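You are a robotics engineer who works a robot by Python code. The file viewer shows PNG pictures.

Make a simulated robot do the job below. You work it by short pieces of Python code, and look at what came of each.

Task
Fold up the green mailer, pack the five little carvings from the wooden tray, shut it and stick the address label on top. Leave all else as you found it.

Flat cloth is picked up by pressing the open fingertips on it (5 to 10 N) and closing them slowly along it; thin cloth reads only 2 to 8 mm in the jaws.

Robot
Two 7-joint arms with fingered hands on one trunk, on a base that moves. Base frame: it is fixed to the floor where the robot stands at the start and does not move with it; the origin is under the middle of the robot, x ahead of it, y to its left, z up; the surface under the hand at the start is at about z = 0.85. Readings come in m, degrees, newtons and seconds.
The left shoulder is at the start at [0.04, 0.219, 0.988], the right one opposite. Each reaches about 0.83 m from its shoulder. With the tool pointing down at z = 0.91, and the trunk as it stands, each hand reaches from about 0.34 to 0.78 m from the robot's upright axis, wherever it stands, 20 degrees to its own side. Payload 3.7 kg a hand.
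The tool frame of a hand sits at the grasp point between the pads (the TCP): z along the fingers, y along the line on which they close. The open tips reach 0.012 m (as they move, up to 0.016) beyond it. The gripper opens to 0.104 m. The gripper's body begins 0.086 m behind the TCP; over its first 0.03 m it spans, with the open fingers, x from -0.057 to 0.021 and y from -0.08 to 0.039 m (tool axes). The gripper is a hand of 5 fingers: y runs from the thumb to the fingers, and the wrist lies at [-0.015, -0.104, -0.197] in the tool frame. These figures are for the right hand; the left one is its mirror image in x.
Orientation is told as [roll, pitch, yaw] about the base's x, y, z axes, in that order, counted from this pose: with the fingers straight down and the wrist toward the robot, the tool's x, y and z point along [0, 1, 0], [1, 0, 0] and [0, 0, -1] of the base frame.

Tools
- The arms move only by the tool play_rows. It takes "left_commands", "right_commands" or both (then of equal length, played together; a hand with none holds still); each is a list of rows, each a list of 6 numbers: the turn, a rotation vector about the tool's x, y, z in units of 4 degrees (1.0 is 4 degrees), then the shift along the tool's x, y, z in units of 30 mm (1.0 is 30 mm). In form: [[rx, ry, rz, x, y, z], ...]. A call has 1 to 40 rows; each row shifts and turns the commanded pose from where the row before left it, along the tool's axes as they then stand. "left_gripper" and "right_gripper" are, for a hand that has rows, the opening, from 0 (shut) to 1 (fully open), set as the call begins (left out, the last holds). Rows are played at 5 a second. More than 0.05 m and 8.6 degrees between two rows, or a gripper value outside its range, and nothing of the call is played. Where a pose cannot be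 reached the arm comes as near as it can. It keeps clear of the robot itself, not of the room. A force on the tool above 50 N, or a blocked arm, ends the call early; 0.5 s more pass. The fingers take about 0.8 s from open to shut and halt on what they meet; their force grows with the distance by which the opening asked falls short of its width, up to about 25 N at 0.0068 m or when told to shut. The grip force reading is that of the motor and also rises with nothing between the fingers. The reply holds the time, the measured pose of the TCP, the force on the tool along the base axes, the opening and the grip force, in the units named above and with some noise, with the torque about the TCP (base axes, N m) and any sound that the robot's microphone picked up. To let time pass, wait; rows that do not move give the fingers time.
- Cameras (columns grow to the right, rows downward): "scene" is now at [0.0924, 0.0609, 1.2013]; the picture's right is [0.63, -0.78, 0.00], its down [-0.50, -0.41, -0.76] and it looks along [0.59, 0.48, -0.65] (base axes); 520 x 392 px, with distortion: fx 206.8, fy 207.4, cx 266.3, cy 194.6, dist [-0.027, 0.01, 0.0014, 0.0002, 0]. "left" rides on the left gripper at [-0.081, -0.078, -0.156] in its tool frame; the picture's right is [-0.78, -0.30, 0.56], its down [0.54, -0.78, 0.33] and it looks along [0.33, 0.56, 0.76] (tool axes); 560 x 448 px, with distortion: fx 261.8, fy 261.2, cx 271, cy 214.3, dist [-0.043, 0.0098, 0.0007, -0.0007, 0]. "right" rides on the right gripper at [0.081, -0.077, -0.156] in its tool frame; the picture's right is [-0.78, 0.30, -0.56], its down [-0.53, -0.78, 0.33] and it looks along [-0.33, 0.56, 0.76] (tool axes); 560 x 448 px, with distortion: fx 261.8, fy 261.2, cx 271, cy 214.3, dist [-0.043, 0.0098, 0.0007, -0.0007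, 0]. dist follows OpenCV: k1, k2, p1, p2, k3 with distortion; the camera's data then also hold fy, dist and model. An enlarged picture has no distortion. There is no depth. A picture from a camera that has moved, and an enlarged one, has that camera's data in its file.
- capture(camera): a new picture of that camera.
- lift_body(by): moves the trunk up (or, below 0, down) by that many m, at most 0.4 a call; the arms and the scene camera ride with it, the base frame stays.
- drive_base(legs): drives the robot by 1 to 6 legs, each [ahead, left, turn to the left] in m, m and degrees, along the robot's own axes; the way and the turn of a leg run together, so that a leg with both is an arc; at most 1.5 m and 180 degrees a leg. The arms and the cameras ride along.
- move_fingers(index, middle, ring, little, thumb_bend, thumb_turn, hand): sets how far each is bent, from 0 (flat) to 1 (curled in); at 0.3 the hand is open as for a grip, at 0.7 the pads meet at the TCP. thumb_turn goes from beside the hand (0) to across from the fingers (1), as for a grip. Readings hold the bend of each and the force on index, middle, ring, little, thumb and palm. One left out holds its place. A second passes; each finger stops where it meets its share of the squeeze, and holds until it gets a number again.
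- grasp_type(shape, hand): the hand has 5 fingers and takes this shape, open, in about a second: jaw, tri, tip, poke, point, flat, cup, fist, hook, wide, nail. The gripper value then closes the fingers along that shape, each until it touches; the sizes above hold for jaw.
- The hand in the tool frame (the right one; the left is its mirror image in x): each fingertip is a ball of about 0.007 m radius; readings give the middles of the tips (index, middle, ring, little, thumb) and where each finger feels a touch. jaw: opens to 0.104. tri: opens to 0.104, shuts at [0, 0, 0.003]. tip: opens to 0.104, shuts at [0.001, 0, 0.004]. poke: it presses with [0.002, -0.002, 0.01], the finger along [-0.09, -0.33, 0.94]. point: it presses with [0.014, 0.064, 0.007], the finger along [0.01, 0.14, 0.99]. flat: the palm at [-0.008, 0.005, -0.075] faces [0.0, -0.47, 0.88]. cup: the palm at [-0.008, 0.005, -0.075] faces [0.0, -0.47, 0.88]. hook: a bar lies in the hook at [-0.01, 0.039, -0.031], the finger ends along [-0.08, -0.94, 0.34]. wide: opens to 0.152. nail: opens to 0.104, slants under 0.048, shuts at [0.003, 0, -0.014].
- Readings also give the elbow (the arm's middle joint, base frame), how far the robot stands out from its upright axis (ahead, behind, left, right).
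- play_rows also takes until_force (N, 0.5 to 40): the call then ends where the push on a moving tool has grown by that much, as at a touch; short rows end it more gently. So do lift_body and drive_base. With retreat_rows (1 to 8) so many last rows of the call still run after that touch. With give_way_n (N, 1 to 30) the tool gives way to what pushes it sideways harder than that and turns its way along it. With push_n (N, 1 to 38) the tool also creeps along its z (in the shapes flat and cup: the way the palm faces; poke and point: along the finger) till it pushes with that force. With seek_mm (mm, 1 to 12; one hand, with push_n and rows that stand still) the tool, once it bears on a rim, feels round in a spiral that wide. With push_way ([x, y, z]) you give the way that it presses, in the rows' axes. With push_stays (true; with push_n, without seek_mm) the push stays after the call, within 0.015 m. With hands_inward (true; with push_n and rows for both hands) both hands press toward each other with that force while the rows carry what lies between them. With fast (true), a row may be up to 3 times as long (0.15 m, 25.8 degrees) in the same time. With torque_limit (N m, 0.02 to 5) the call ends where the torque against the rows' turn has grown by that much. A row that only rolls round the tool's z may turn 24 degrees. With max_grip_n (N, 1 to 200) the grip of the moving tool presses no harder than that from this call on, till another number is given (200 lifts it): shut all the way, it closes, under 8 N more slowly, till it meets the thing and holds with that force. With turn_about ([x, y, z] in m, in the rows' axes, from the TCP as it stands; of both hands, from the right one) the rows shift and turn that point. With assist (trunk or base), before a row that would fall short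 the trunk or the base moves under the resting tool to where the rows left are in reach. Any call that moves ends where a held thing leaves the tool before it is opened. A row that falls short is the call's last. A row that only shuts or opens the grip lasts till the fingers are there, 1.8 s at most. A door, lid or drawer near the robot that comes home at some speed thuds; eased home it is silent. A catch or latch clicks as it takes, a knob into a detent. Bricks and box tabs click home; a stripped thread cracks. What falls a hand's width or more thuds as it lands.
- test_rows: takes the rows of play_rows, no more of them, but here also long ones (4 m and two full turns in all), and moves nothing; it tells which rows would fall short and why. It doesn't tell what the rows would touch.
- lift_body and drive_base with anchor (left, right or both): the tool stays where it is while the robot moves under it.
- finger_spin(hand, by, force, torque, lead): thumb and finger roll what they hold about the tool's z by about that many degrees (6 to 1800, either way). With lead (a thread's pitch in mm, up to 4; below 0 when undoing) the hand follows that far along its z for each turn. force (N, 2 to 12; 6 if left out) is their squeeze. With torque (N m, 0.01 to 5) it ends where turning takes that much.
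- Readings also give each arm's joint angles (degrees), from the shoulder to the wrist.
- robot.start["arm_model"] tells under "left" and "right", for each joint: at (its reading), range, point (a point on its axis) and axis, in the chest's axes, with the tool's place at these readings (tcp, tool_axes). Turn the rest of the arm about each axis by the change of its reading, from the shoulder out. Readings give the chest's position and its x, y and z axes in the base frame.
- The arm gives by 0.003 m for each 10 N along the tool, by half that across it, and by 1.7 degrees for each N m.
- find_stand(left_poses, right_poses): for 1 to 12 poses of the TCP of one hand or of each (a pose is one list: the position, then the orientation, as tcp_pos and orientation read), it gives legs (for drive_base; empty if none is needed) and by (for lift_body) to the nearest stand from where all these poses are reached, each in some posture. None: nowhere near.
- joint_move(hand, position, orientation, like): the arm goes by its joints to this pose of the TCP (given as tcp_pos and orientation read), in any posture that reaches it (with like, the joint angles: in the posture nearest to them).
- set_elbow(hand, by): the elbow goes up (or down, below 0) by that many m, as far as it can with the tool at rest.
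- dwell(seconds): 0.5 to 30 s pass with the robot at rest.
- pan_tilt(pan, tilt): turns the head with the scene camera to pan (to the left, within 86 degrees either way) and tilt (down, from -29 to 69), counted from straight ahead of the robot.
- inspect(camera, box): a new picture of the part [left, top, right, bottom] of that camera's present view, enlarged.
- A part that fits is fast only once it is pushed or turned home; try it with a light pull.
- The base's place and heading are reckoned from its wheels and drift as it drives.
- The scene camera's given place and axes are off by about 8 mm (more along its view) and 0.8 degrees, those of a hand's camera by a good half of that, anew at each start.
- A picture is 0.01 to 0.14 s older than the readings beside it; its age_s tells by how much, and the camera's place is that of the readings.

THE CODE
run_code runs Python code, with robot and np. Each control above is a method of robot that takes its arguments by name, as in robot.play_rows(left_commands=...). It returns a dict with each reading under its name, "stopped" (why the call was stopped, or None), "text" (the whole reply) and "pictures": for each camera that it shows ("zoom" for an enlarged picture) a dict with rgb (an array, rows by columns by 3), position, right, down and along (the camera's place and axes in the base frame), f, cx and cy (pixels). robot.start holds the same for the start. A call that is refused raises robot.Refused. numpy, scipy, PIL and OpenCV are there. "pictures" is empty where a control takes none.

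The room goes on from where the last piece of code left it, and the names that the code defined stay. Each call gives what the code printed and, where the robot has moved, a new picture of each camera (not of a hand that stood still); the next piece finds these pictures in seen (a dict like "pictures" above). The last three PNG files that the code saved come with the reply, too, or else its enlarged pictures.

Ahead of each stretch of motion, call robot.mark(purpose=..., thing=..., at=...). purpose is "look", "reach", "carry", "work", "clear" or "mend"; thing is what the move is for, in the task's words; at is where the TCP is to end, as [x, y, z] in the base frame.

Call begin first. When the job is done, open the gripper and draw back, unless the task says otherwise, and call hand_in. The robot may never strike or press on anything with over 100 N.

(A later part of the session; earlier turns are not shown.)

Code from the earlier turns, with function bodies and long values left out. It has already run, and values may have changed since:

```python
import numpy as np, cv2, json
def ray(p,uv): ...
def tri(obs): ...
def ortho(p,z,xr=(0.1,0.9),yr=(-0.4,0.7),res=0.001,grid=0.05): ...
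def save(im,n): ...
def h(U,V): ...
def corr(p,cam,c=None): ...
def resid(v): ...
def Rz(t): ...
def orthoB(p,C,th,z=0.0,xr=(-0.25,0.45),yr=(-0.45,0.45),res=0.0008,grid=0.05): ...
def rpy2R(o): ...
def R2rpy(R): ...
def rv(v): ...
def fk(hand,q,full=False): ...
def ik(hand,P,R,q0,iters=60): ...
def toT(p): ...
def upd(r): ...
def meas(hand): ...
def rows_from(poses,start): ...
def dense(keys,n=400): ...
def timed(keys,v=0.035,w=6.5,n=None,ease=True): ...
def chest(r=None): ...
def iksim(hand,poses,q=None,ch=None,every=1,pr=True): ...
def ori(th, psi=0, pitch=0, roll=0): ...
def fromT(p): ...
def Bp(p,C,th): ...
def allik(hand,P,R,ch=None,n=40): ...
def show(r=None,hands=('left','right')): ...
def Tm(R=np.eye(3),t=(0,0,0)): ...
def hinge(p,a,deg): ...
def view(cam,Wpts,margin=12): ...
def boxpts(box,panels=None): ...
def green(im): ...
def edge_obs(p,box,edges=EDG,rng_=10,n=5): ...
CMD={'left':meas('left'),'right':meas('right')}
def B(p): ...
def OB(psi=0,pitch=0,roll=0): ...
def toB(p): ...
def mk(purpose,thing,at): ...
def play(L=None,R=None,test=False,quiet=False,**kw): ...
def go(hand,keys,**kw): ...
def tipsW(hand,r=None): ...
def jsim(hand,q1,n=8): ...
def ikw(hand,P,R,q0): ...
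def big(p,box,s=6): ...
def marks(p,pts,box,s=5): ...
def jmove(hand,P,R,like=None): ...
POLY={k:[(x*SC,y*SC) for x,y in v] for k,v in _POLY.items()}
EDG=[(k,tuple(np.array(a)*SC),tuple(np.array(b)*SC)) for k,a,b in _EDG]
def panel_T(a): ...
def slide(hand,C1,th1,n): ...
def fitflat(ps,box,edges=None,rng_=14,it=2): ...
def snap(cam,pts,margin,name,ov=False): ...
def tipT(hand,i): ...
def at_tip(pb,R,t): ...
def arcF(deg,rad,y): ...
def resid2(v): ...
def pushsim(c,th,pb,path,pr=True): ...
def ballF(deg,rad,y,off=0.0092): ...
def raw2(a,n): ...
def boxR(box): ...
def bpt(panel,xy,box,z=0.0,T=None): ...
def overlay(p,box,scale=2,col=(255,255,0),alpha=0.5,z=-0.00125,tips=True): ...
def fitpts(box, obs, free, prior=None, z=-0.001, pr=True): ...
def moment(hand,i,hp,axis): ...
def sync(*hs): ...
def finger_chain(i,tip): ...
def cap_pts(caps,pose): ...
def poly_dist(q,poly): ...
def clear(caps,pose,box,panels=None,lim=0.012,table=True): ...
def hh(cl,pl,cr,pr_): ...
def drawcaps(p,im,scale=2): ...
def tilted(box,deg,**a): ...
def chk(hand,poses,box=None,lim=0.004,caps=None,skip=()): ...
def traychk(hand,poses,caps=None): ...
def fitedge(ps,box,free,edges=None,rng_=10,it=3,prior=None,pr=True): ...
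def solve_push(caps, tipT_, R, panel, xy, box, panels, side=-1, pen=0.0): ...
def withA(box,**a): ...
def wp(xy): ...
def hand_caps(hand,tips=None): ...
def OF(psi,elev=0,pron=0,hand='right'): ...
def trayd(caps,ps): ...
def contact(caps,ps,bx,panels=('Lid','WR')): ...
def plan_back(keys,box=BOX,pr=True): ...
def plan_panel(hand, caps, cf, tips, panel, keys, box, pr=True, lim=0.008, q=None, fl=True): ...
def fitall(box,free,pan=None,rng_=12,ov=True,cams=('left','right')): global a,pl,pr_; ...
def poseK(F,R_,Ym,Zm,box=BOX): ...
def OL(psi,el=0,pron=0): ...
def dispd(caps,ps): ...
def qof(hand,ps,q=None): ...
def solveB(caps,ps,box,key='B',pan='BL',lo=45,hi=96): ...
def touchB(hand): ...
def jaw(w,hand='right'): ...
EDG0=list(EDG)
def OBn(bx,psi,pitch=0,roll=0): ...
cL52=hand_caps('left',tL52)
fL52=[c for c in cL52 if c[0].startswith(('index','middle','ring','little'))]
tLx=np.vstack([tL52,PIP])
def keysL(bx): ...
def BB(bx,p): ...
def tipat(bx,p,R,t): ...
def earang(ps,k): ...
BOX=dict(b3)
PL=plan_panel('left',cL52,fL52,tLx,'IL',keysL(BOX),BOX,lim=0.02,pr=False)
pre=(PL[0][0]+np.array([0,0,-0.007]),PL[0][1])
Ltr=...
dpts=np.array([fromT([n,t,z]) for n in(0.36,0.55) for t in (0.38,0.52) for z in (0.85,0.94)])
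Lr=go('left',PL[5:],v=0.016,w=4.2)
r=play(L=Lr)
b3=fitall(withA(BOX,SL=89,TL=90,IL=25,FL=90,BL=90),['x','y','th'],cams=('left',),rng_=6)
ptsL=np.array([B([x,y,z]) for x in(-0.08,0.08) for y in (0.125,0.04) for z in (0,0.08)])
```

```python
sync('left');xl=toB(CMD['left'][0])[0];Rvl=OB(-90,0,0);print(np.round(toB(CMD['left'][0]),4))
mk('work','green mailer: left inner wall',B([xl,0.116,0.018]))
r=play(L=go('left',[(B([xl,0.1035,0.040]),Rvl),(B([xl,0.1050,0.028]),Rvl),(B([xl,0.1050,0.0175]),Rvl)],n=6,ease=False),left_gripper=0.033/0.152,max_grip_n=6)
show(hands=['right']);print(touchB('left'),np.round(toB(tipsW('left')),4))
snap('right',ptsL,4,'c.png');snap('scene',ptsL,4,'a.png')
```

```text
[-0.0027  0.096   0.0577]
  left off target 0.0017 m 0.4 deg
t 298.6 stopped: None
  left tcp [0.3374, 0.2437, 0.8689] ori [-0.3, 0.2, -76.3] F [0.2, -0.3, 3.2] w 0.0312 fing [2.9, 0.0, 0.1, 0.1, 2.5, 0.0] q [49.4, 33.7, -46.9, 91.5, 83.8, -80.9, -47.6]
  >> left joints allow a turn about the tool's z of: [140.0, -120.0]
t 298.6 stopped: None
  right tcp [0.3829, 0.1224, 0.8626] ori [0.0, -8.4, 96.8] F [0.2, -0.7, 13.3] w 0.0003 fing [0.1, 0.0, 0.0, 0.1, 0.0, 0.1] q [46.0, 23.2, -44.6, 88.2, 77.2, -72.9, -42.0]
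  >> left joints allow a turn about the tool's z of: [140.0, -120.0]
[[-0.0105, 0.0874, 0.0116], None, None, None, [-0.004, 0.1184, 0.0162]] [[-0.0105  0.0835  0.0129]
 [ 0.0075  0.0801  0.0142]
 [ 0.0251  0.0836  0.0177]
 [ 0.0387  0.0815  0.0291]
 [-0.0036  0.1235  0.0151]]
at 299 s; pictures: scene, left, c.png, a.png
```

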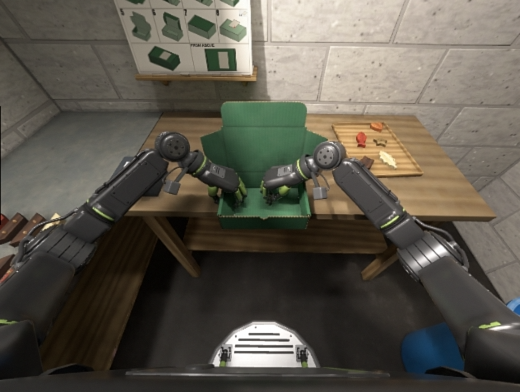

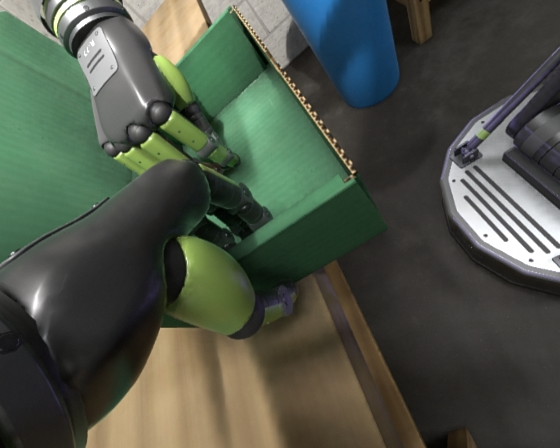

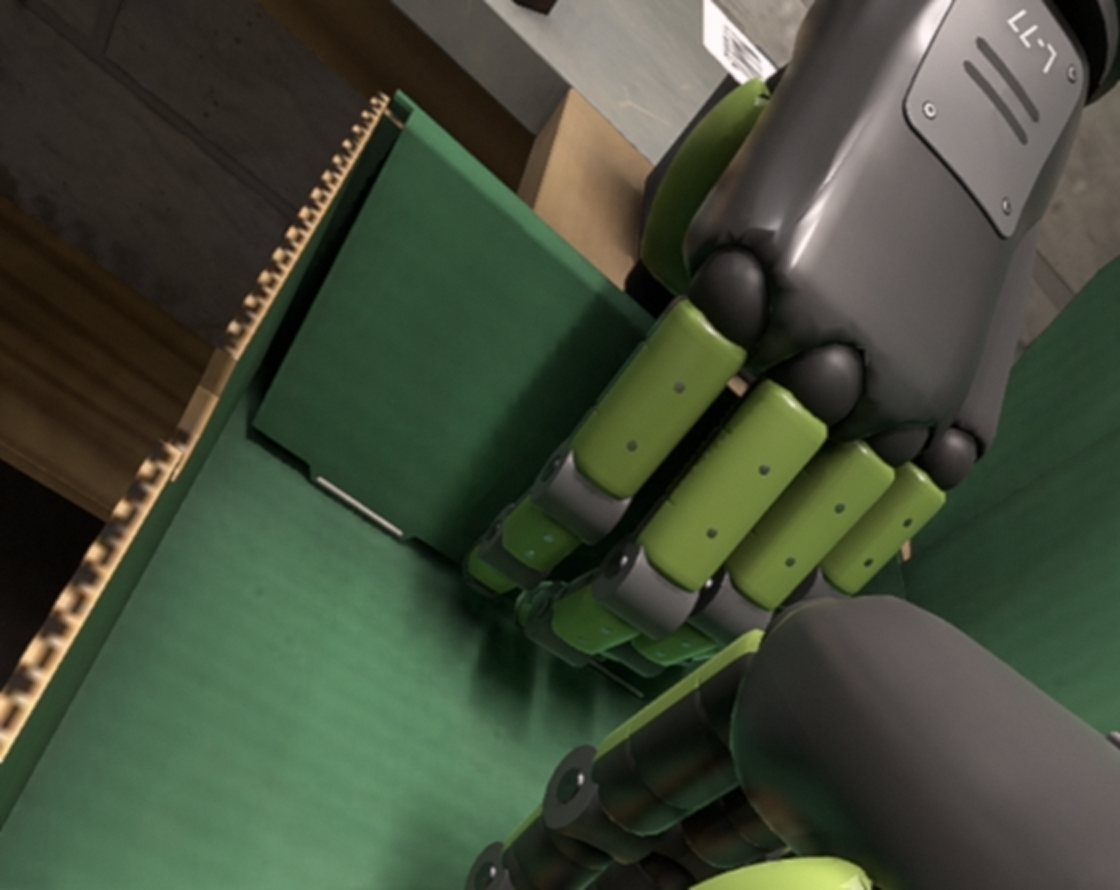

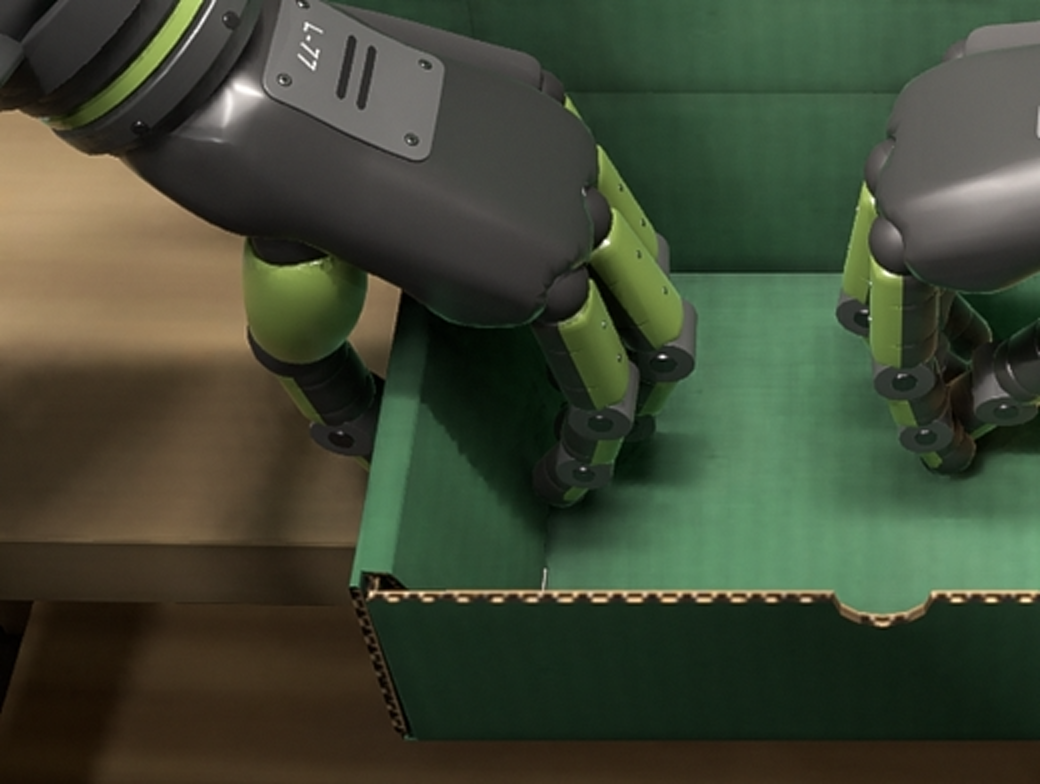

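```python
sync('left')
r=play(L=go('left',[(B([xl,0.1155,0.0185]),Rvl)],n=3,ease=False)+[(B([xl,0.1155,0.0185]),Rvl)],left_gripper=0.0,max_grip_n=200)
show(hands=['right']);print(touchB('left'),np.round(toB(tipsW('left')),4))
snap('right',ptsL,4,'c.png');snap('scene',ptsL,4,'a.png')
```

```text
left off target 0.0042 m 0.4 deg
t 299.9 stopped: None
  left tcp [0.3365, 0.2518, 0.8681] ori [0.3, -0.1, -76.5] F [0.3, -4.1, 1.1] w 0.023 fing [9.8, 2.2, 1.1, 0.0, 7.9, 0.1] q [48.8, 35.0, -46.2, 91.9, 84.5, -80.7, -49.0]
  >> left joints allow a turn about the tool's z of: [140.0, -120.0]
t 299.9 stopped: None
  right tcp [0.3828, 0.1225, 0.8627] ori [0.0, -8.5, 96.8] F [0.1, 0.7, 13.7] w 0.0003 fing [0.0, 0.1, 0.1, 0.1, 0.1, 0.0] q [46.0, 23.2, -44.6, 88.2, 77.2, -72.9, -42.0]
  >> left joints allow a turn about the tool's z of: [140.0, -120.0]
[[-0.01, 0.0983, 0.0125], [0.0081, 0.098, 0.0134], [0.0242, 0.0996, 0.0157], None, [-0.004, 0.1182, 0.016]] [[-0.0095  0.0947  0.0129]
 [ 0.0088  0.0934  0.0143]
 [ 0.0244  0.0933  0.0171]
 [ 0.0402  0.0945  0.0296]
 [-0.0033  0.1237  0.0159]]
at 300 s; pictures: scene, left, c.png, a.png
```

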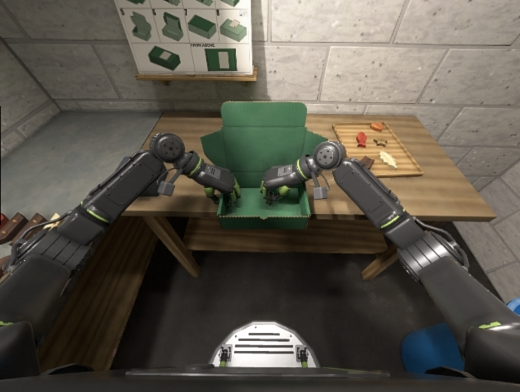

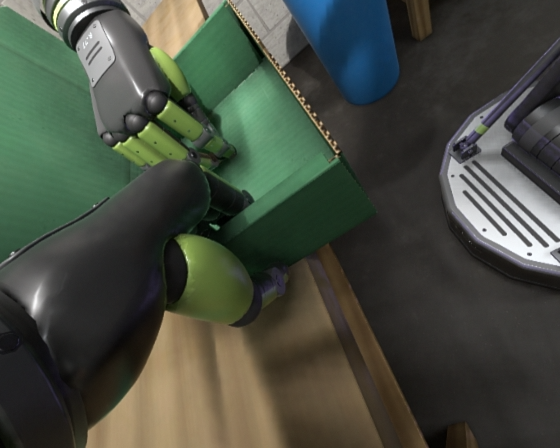

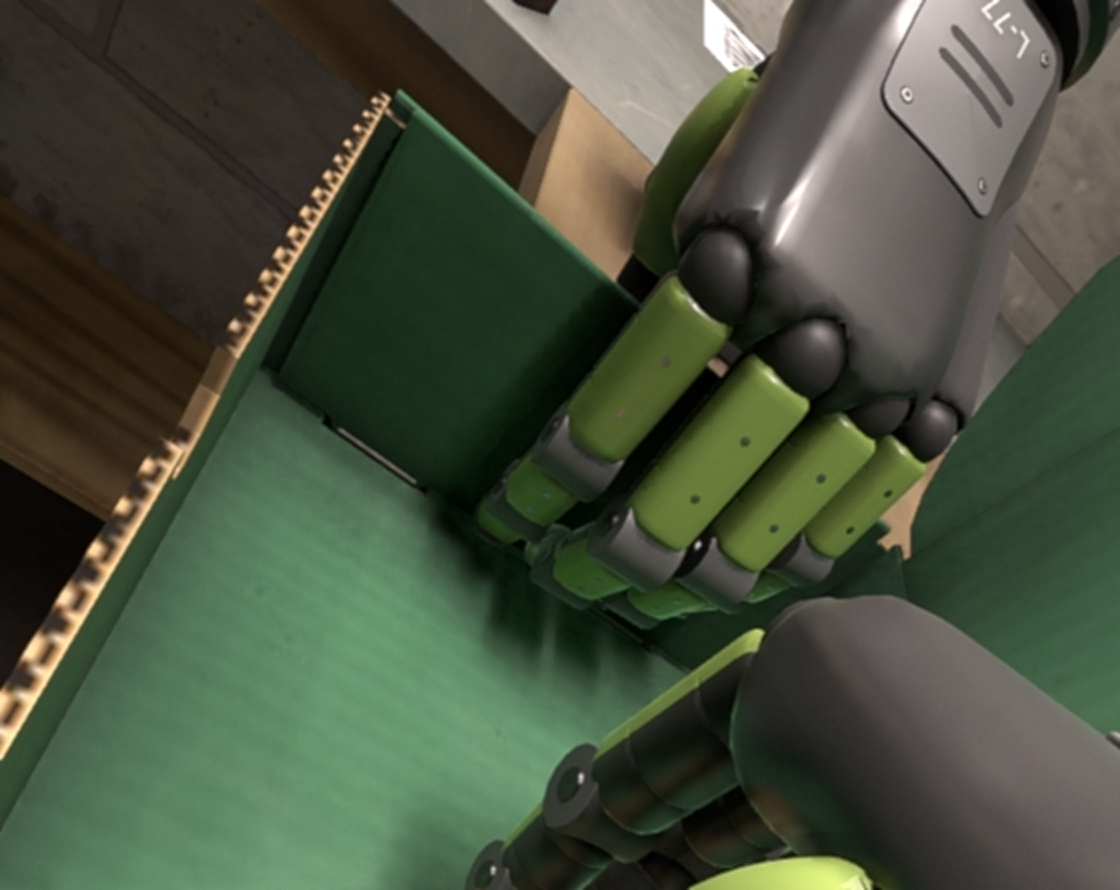

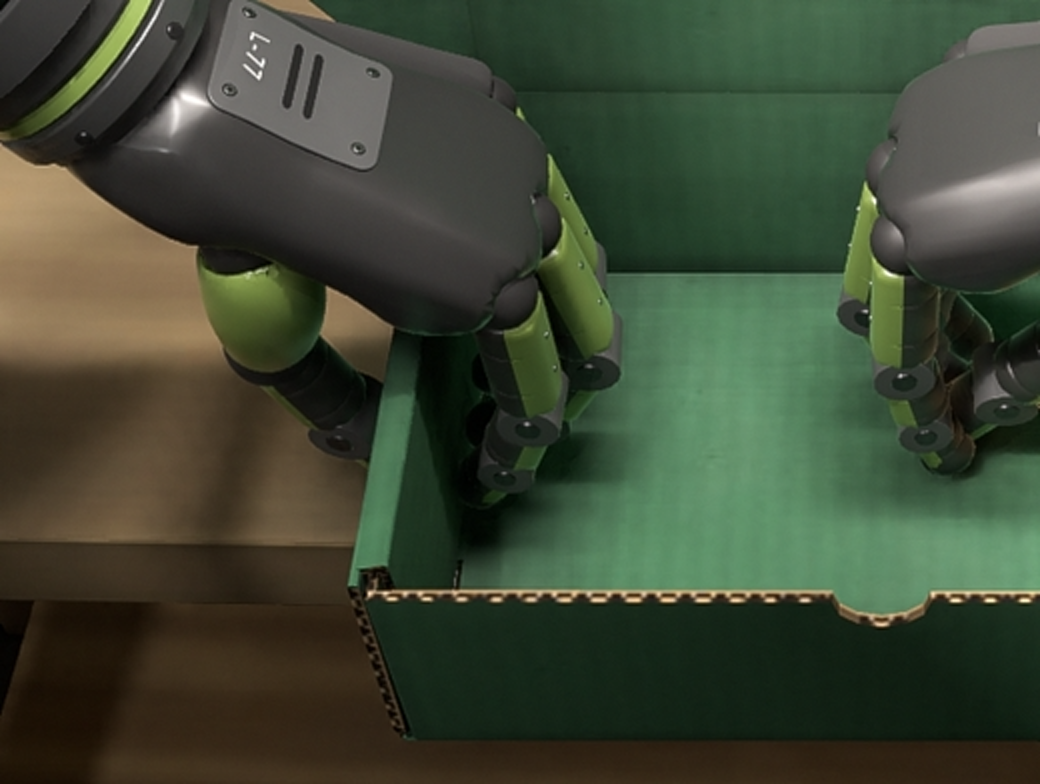

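```python
rr=robot.capture(camera='right');print(rr['text'][:900])
ptL=np.array([B([x,y,z]) for x in(-0.06,-0.02) for y in (0.105,0.116) for z in (-0.003,0.008)])
snap('right',ptL,8,'a.png')
```

```text
taken
at 300 s; pictures: a.png
```

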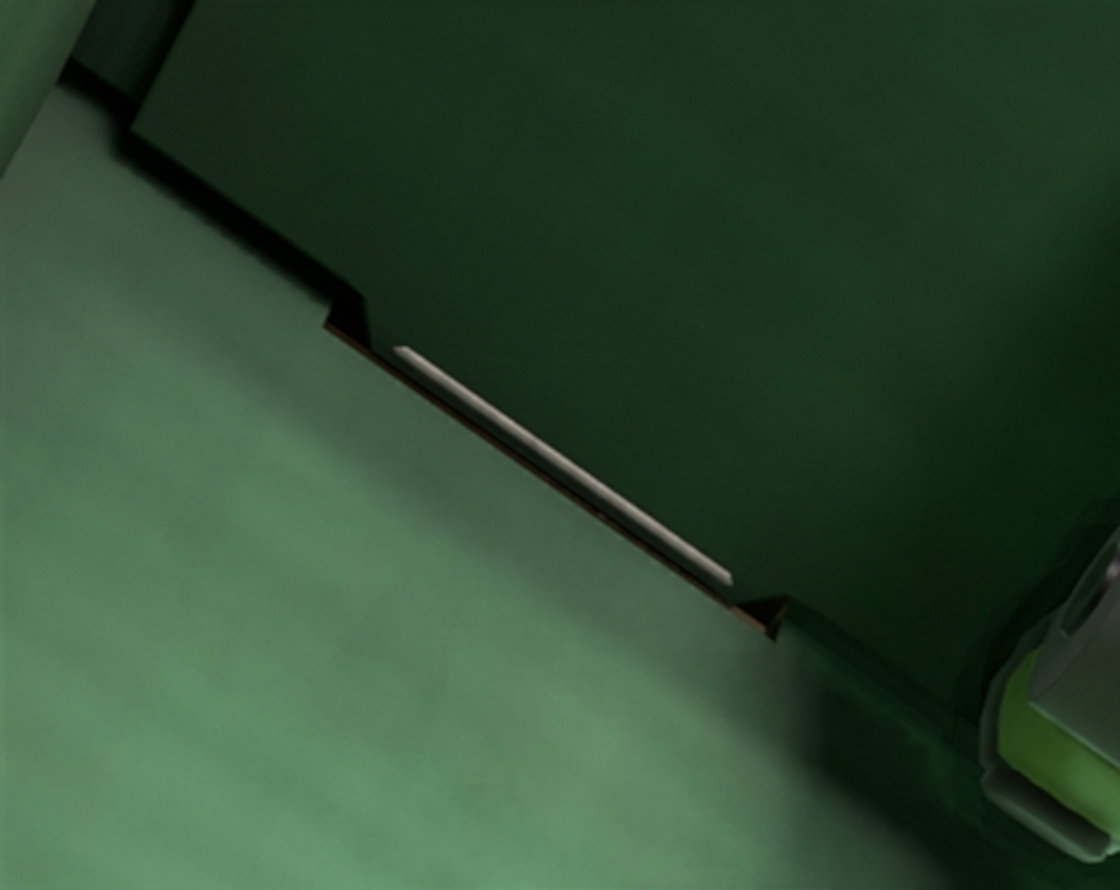

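```python
sync('left');Pm=toB(CMD['left'][0]);print(np.round(Pm,4))
r=play(L=go('left',[(B([xl,0.1165,0.0145]),Rvl)],n=3,ease=False),max_grip_n=4)
print(touchB('left'),np.round(toB(tipsW('left')),4))
snap('right',ptL,8,'a.png')
```

```text
[-0.0024  0.1189  0.0184]
  left off target 0.0043 m 0.4 deg
t 301.6 stopped: None
  left tcp [0.336, 0.2523, 0.8665] ori [0.1, 0.1, -75.8] F [-1.0, 3.0, 2.1] w 0.0138 fing [1.2, 0.0, 0.1, 0.0, 3.9, 0.0] q [48.6, 34.8, -46.3, 91.9, 84.0, -80.4, -48.2]
  >> left joints allow a turn about the tool's z of: [140.0, -120.0]
[[-0.0085, 0.1086, 0.0124], None, None, None, [-0.0025, 0.1186, 0.014]] [[-0.0082  0.1032  0.0122]
 [ 0.0078  0.0993  0.0122]
 [ 0.0242  0.0997  0.0152]
 [ 0.0403  0.1007  0.0272]
 [-0.0026  0.1242  0.0135]]
at 302 s; pictures: scene, left, a.png
```

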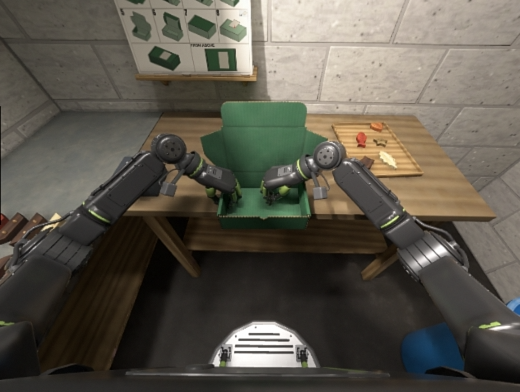

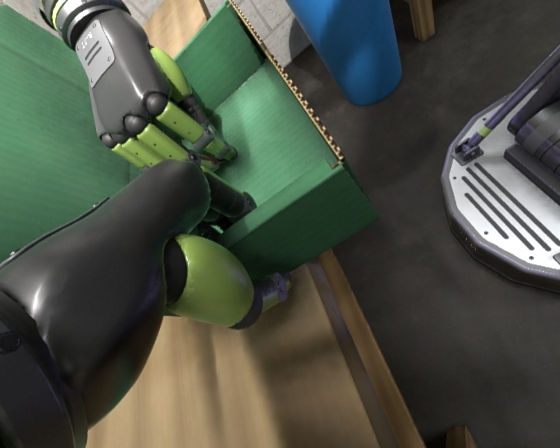

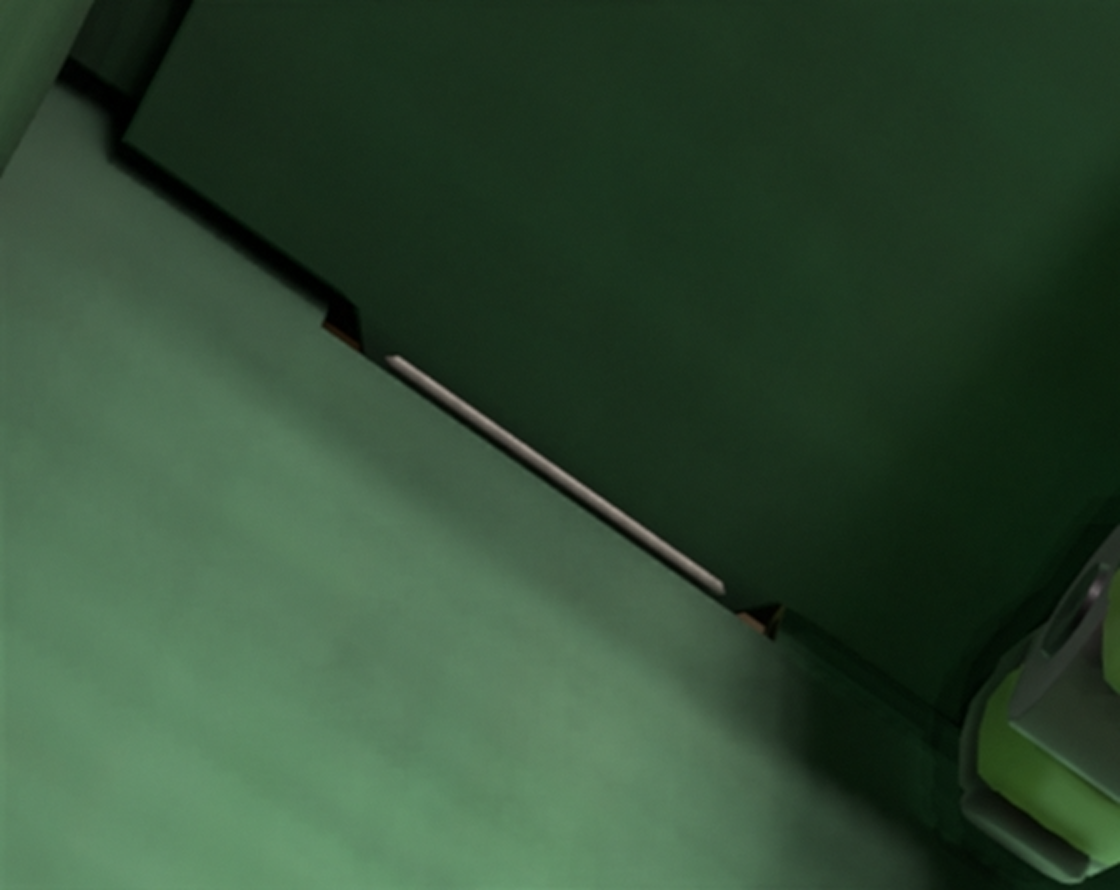

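```python
sync('left');print(np.round(toB(CMD['left'][0]),4))
r=play(L=go('left',[(B([xl,0.1155,0.017]),Rvl)],n=2,ease=False),left_gripper=0.021/0.152,max_grip_n=200)
print(touchB('left'),np.round(toB(tipsW('left')),4))
snap('right',ptL,8,'a.png')
```

```text
[-0.0034  0.1131  0.0138]
  left off target 0.0011 m 0.2 deg
t 303.2 stopped: None
  left tcp [0.3357, 0.2566, 0.8679] ori [0.0, -0.1, -76.4] F [0.4, -0.1, -0.3] w 0.0201 fing [0.7, 0.0, 0.0, 0.0, 0.0, 0.0] q [48.7, 35.3, -46.0, 91.9, 84.7, -81.0, -49.1]
  >> left joints allow a turn about the tool's z of: [140.0, -120.0]
[[-0.0082, 0.1084, 0.0127], None, None, None, None] [[-0.0078  0.1024  0.0137]
 [ 0.0085  0.1005  0.0139]
 [ 0.0238  0.1003  0.0169]
 [ 0.0412  0.1006  0.0289]
 [-0.0016  0.1326  0.0146]]
at 303 s; pictures: scene, left, a.png
```

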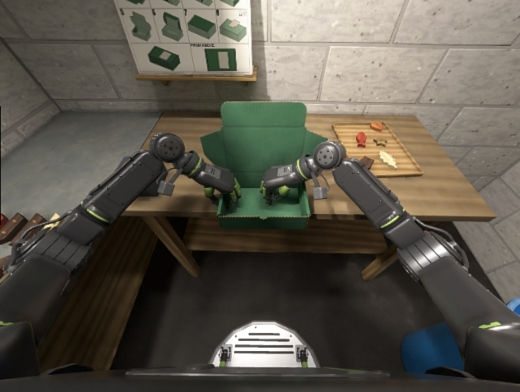

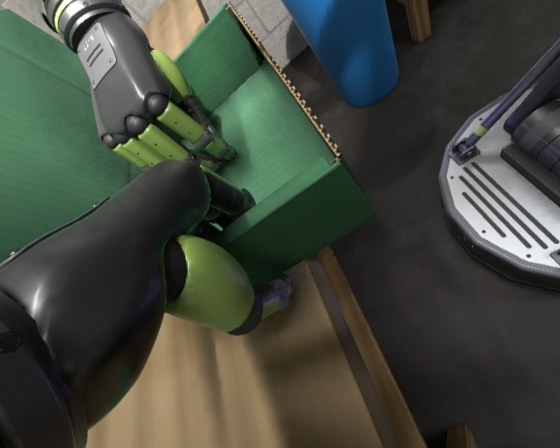

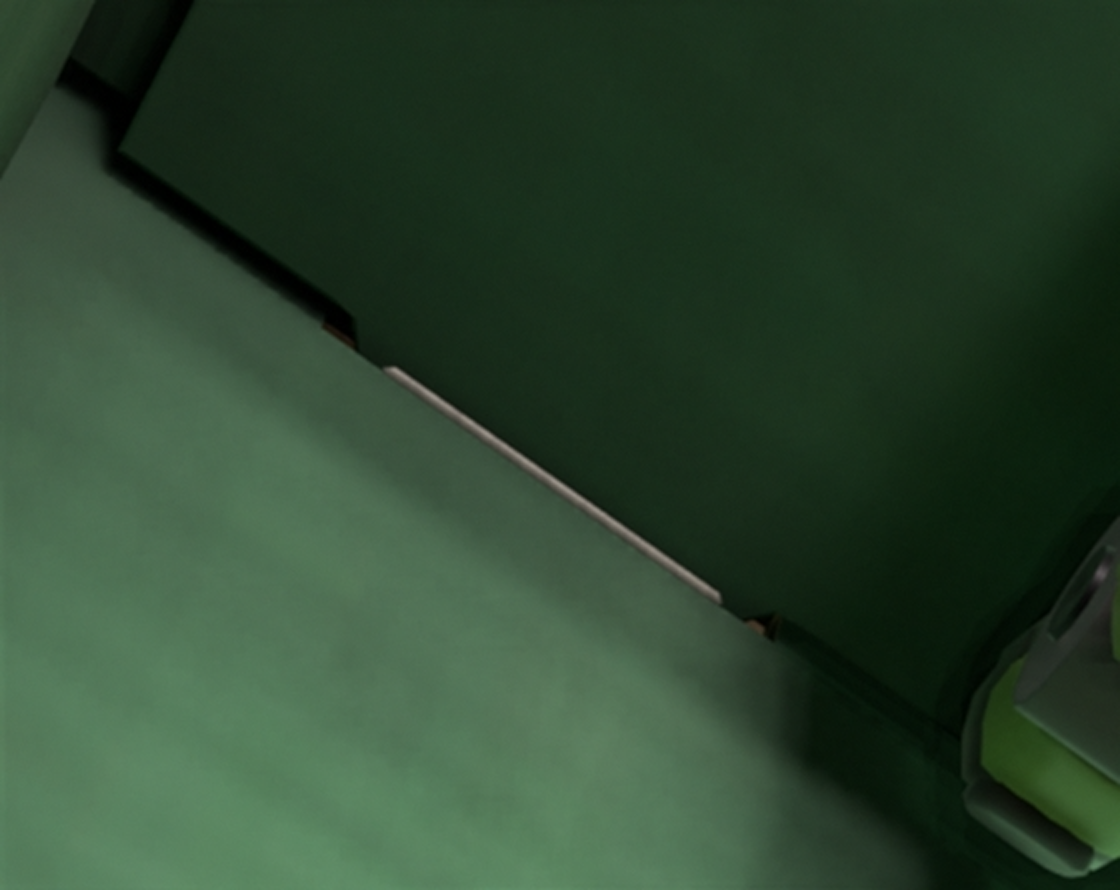

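```python
sync('left')
mk('work','green mailer: top of left side wall',B([0.003,0.116,0.08]))
r=play(L=go('left',[(B([0.0,0.1142,0.06]),Rvl),(B([0.003,0.1162,0.089]),Rvl)],v=0.025),left_gripper=0.03/0.152)
a1=snap('right',ptL,8,'a.png')
r=play(L=[CMD['left']]*8,push_n=14,left_gripper=0.0);show(hands=['right'])
print(touchB('left'),np.round(toB(tipsW('left')),4))
snap('right',ptL,8,'b.png');snap('scene',boxpts(BOX,['F','B']),14,'c.png')
```

```text
left off target 0.0022 m 0.3 deg
t 304.6 stopped: None
  left tcp [0.3407, 0.2569, 0.9423] ori [0.1, -0.1, -76.4] F [0.3, -0.5, 0.5] w 0.0314 fing [0.0, 0.0, 0.0, 0.0, 0.1, 0.1] q [56.3, 34.7, -43.6, 93.2, 88.4, -87.9, -43.4]
  >> left joints allow a turn about the tool's z of: [140.0, -220.0]
  left off target 0.0095 m 0.4 deg
t 307.7 stopped: None
  left tcp [0.3409, 0.2565, 0.9308] ori [0.4, -0.2, -76.2] F [0.1, 2.5, 15.2] w 0.0 fing [0.0, 0.1, 0.1, 0.0, 17.6, 0.0] q [55.1, 34.7, -43.8, 92.8, 87.7, -86.7, -44.3]
  >> left joints allow a turn about the tool's z of: [140.0, -110.0]
  >> heard: click, click
t 307.7 stopped: None
  right tcp [0.3828, 0.1225, 0.8627] ori [0.0, -8.5, 96.8] F [-1.0, 0.8, 14.8] w 0.0003 fing [0.1, 0.1, 0.0, 0.1, 0.1, 0.1] q [46.0, 23.1, -44.6, 87.8, 77.3, -72.9, -42.3]
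  >> left joints allow a turn about the tool's z of: [140.0, -110.0]
  >> heard: click, click
[None, None, None, None, [0.0036, 0.1165, 0.0735]] [[-0.0046  0.1055  0.0756]
 [ 0.0123  0.1169  0.0781]
 [ 0.0302  0.1152  0.08  ]
 [ 0.0452  0.1119  0.0922]
 [ 0.0026  0.115   0.0779]]
at 308 s; pictures: scene, left, a.png, b.png, c.png
```

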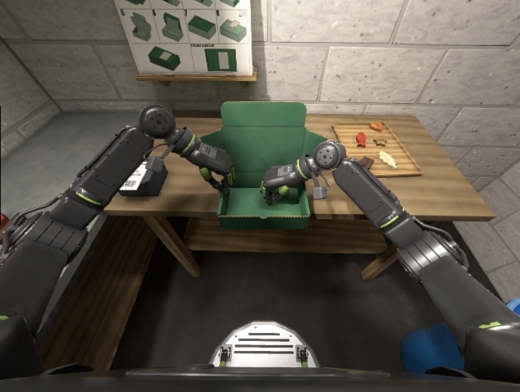

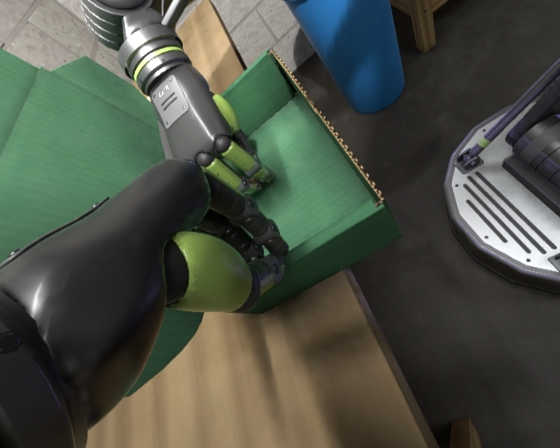

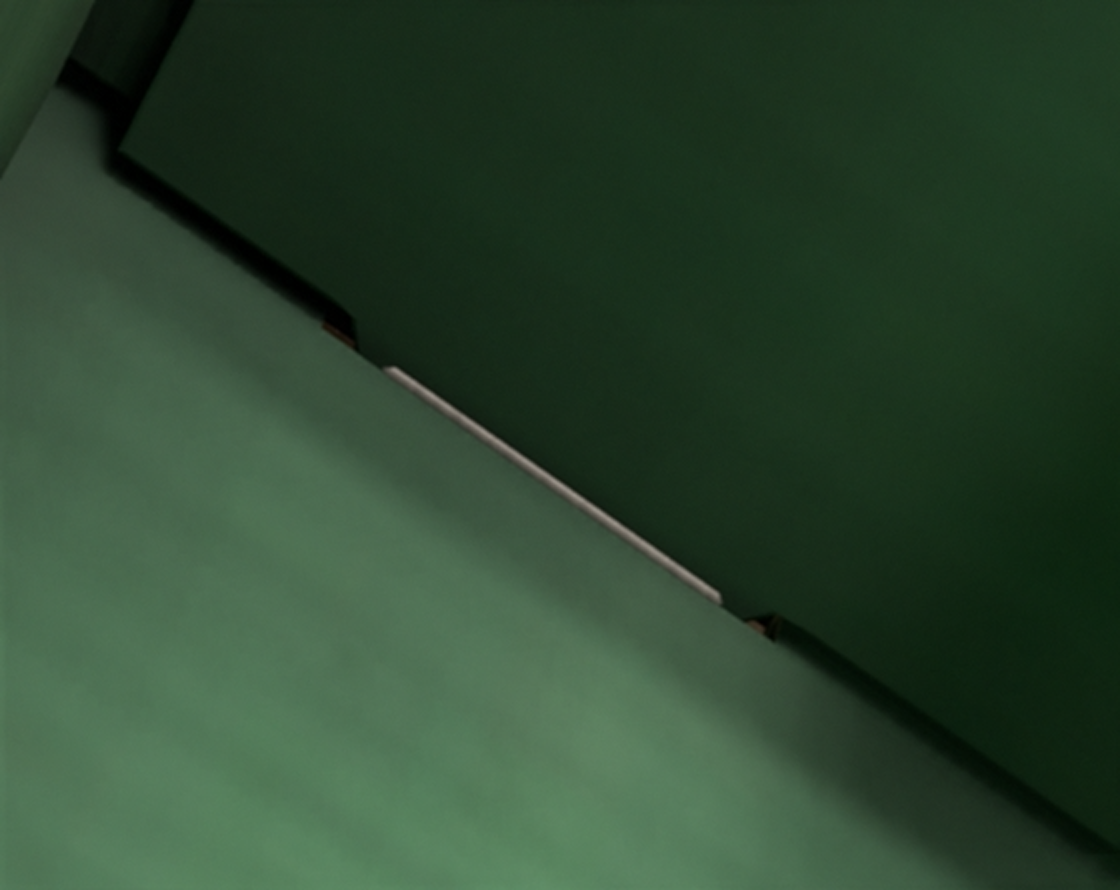

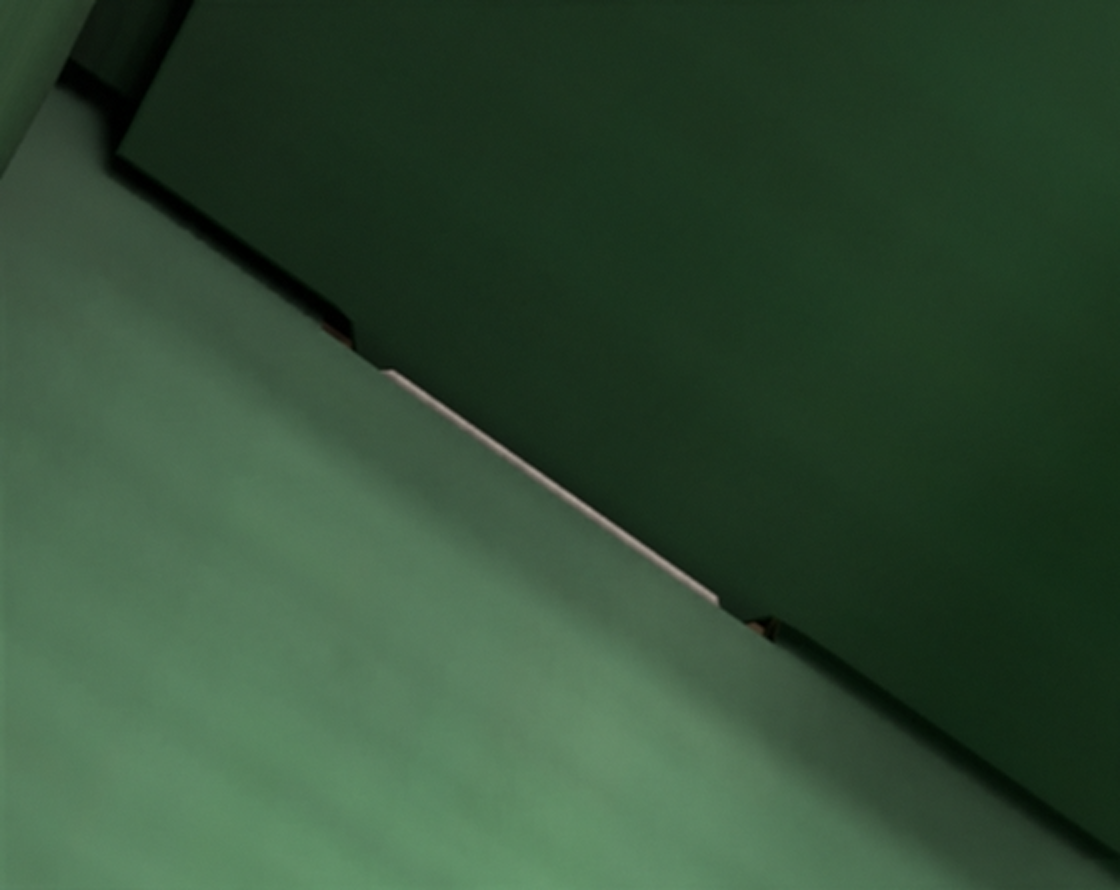

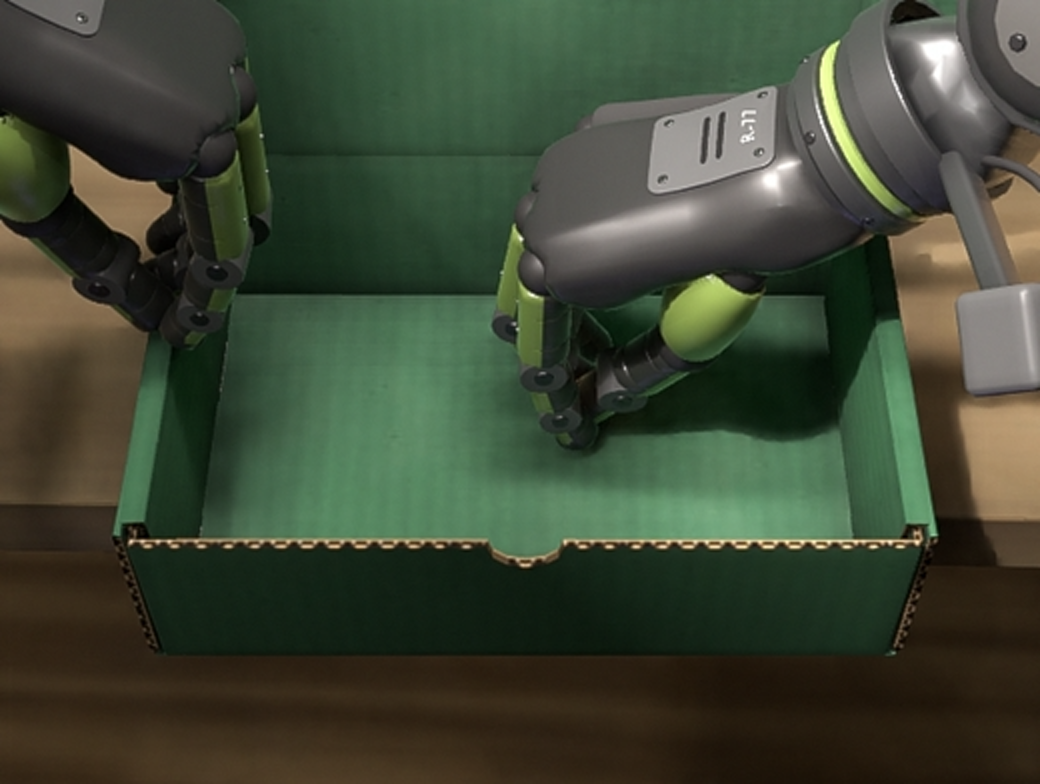

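```python
from scipy.optimize import minimize
BOX=withA(BOX,SL=89,TL=88,IL=93,FL=90,BL=90)
EDG[:]=[e for e in EDG0 if e[0] in('Flap','WL','WR','F')]
b3=fitall(BOX,['x','y','th','B','F'],cams=('left',),rng_=6)
EDG[:]=EDG0
def OH(hand,gam,tilt=0,bx=None):
    # handshake pose: tool z inward (tilted down by tilt), tool y to the back; gam turns tool z toward the back
    s=1 if hand=='left' else -1;t=np.radians(tilt)
    z=np.array([0,-s*np.cos(t),-np.sin(t)]);y=np.array([1.,0,0]);R=np.c_[np.cross(y,z),y,z]
    return Rz((bx or BOX)['th']+s*np.radians(gam))@R
def Mcr(a,Mp,amax=0):
    a=abs(a);return Mp*(np.sin(np.pi/2*a/38) if a<38 else np.interp(a,[38,55],[1,0.52]))
_g=np.arange(0,200,0.25);_E=np.r_[0,np.cumsum([Mcr(x,1) for x in _g[1:]])*np.radians(0.25)]
Ecr=lambda a,Mp:Mp*np.interp(abs(a),_g,_E)
def simwing(caps,poses,box,wk,s0=(85,0,0),K=1500.):
    s=np.array(s0,float);out=[]
    for ps in poses:
        W,rad,nm=cap_pts(caps,ps);Q=(W-box['C'])@boxR(box)
        def pen(v,dq=0):
            T=panel_T(dict(box['a'],B=v[0],Lid=v[1],**{wk:v[2]}));e=0
            for k in (wk,'Lid','Flap'):
                q=(Q+dq-T[k][:3,3])@T[k][:3,:3];d=(poly_dist(q,POLY[k])-rad).min();e+=0.5*K*min(d,0)**2
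            return e
        f=lambda v:1e3*(0.17*np.radians(v[0]-85)+Ecr(v[1],0.35)+Ecr(v[2],0.225)+pen(v))+0.002*((v-s)**2).sum()
        s=minimize(f,s,method='Powell',bounds=[(85,92.6),(s[1]-8,s[1]+8),(s[2]-14,s[2]+14)],options=dict(xtol=0.02,ftol=1e-7)).x
        F=np.array([(pen(s,np.eye(3)[j]*1e-4)-pen(s,-np.eye(3)[j]*1e-4))/2e-4 for j in range(3)])
        out.append((s.copy(),F))
    return out
for c_ in cL52:
    if c_[0].startswith(('th','palm')): print(c_[0],np.round(c_[1],3),np.round(c_[2],3),c_[3])
print(np.round(toB(bpt('WL',(0.228,0.1066),b3)),4),np.round(toB(bpt('WL',(0.228,0.167),b3)),4))
```

```text
C T [0.3849 0.0601 0.8512] th 13.2 pit 0.0 rol 0.0 {'F': 86.9, 'B': 85.1, 'FL': 90.0, 'FR': 90.0, 'BL': 90.0, 'BR': 90.0, 'WR': 5.0, 'SL': 89.0, 'SR': 90.0, 'TL': 88.0, 'TR': 88.0, 'IL': 93.0, 'IR': 92.0} [12, 10] res 0.23
thumb3 [-0.002 -0.036 -0.016] [-0.001 -0.035  0.004] 0.008
thumbIP [ 0.002 -0.036 -0.016] [-0.006 -0.036 -0.016] 0.009
thumb2 [-0.001 -0.036 -0.043] [-0.002 -0.036 -0.016] 0.009
thenar [-0.006 -0.03  -0.092] [-0.003 -0.034 -0.06 ] 0.016
palm [-0.006  0.017 -0.077] [ 0.001 -0.05  -0.128] 0.016
palm [ 0.017  0.017 -0.077] [ 0.015 -0.05  -0.128] 0.016
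palm [ 0.041  0.017 -0.077] [ 0.029 -0.05  -0.128] 0.016
[0.0849 0.1082 0.1504] [0.0856 0.1686 0.1504]
at 308 s; pictures: a.png, b.png, c.png
```

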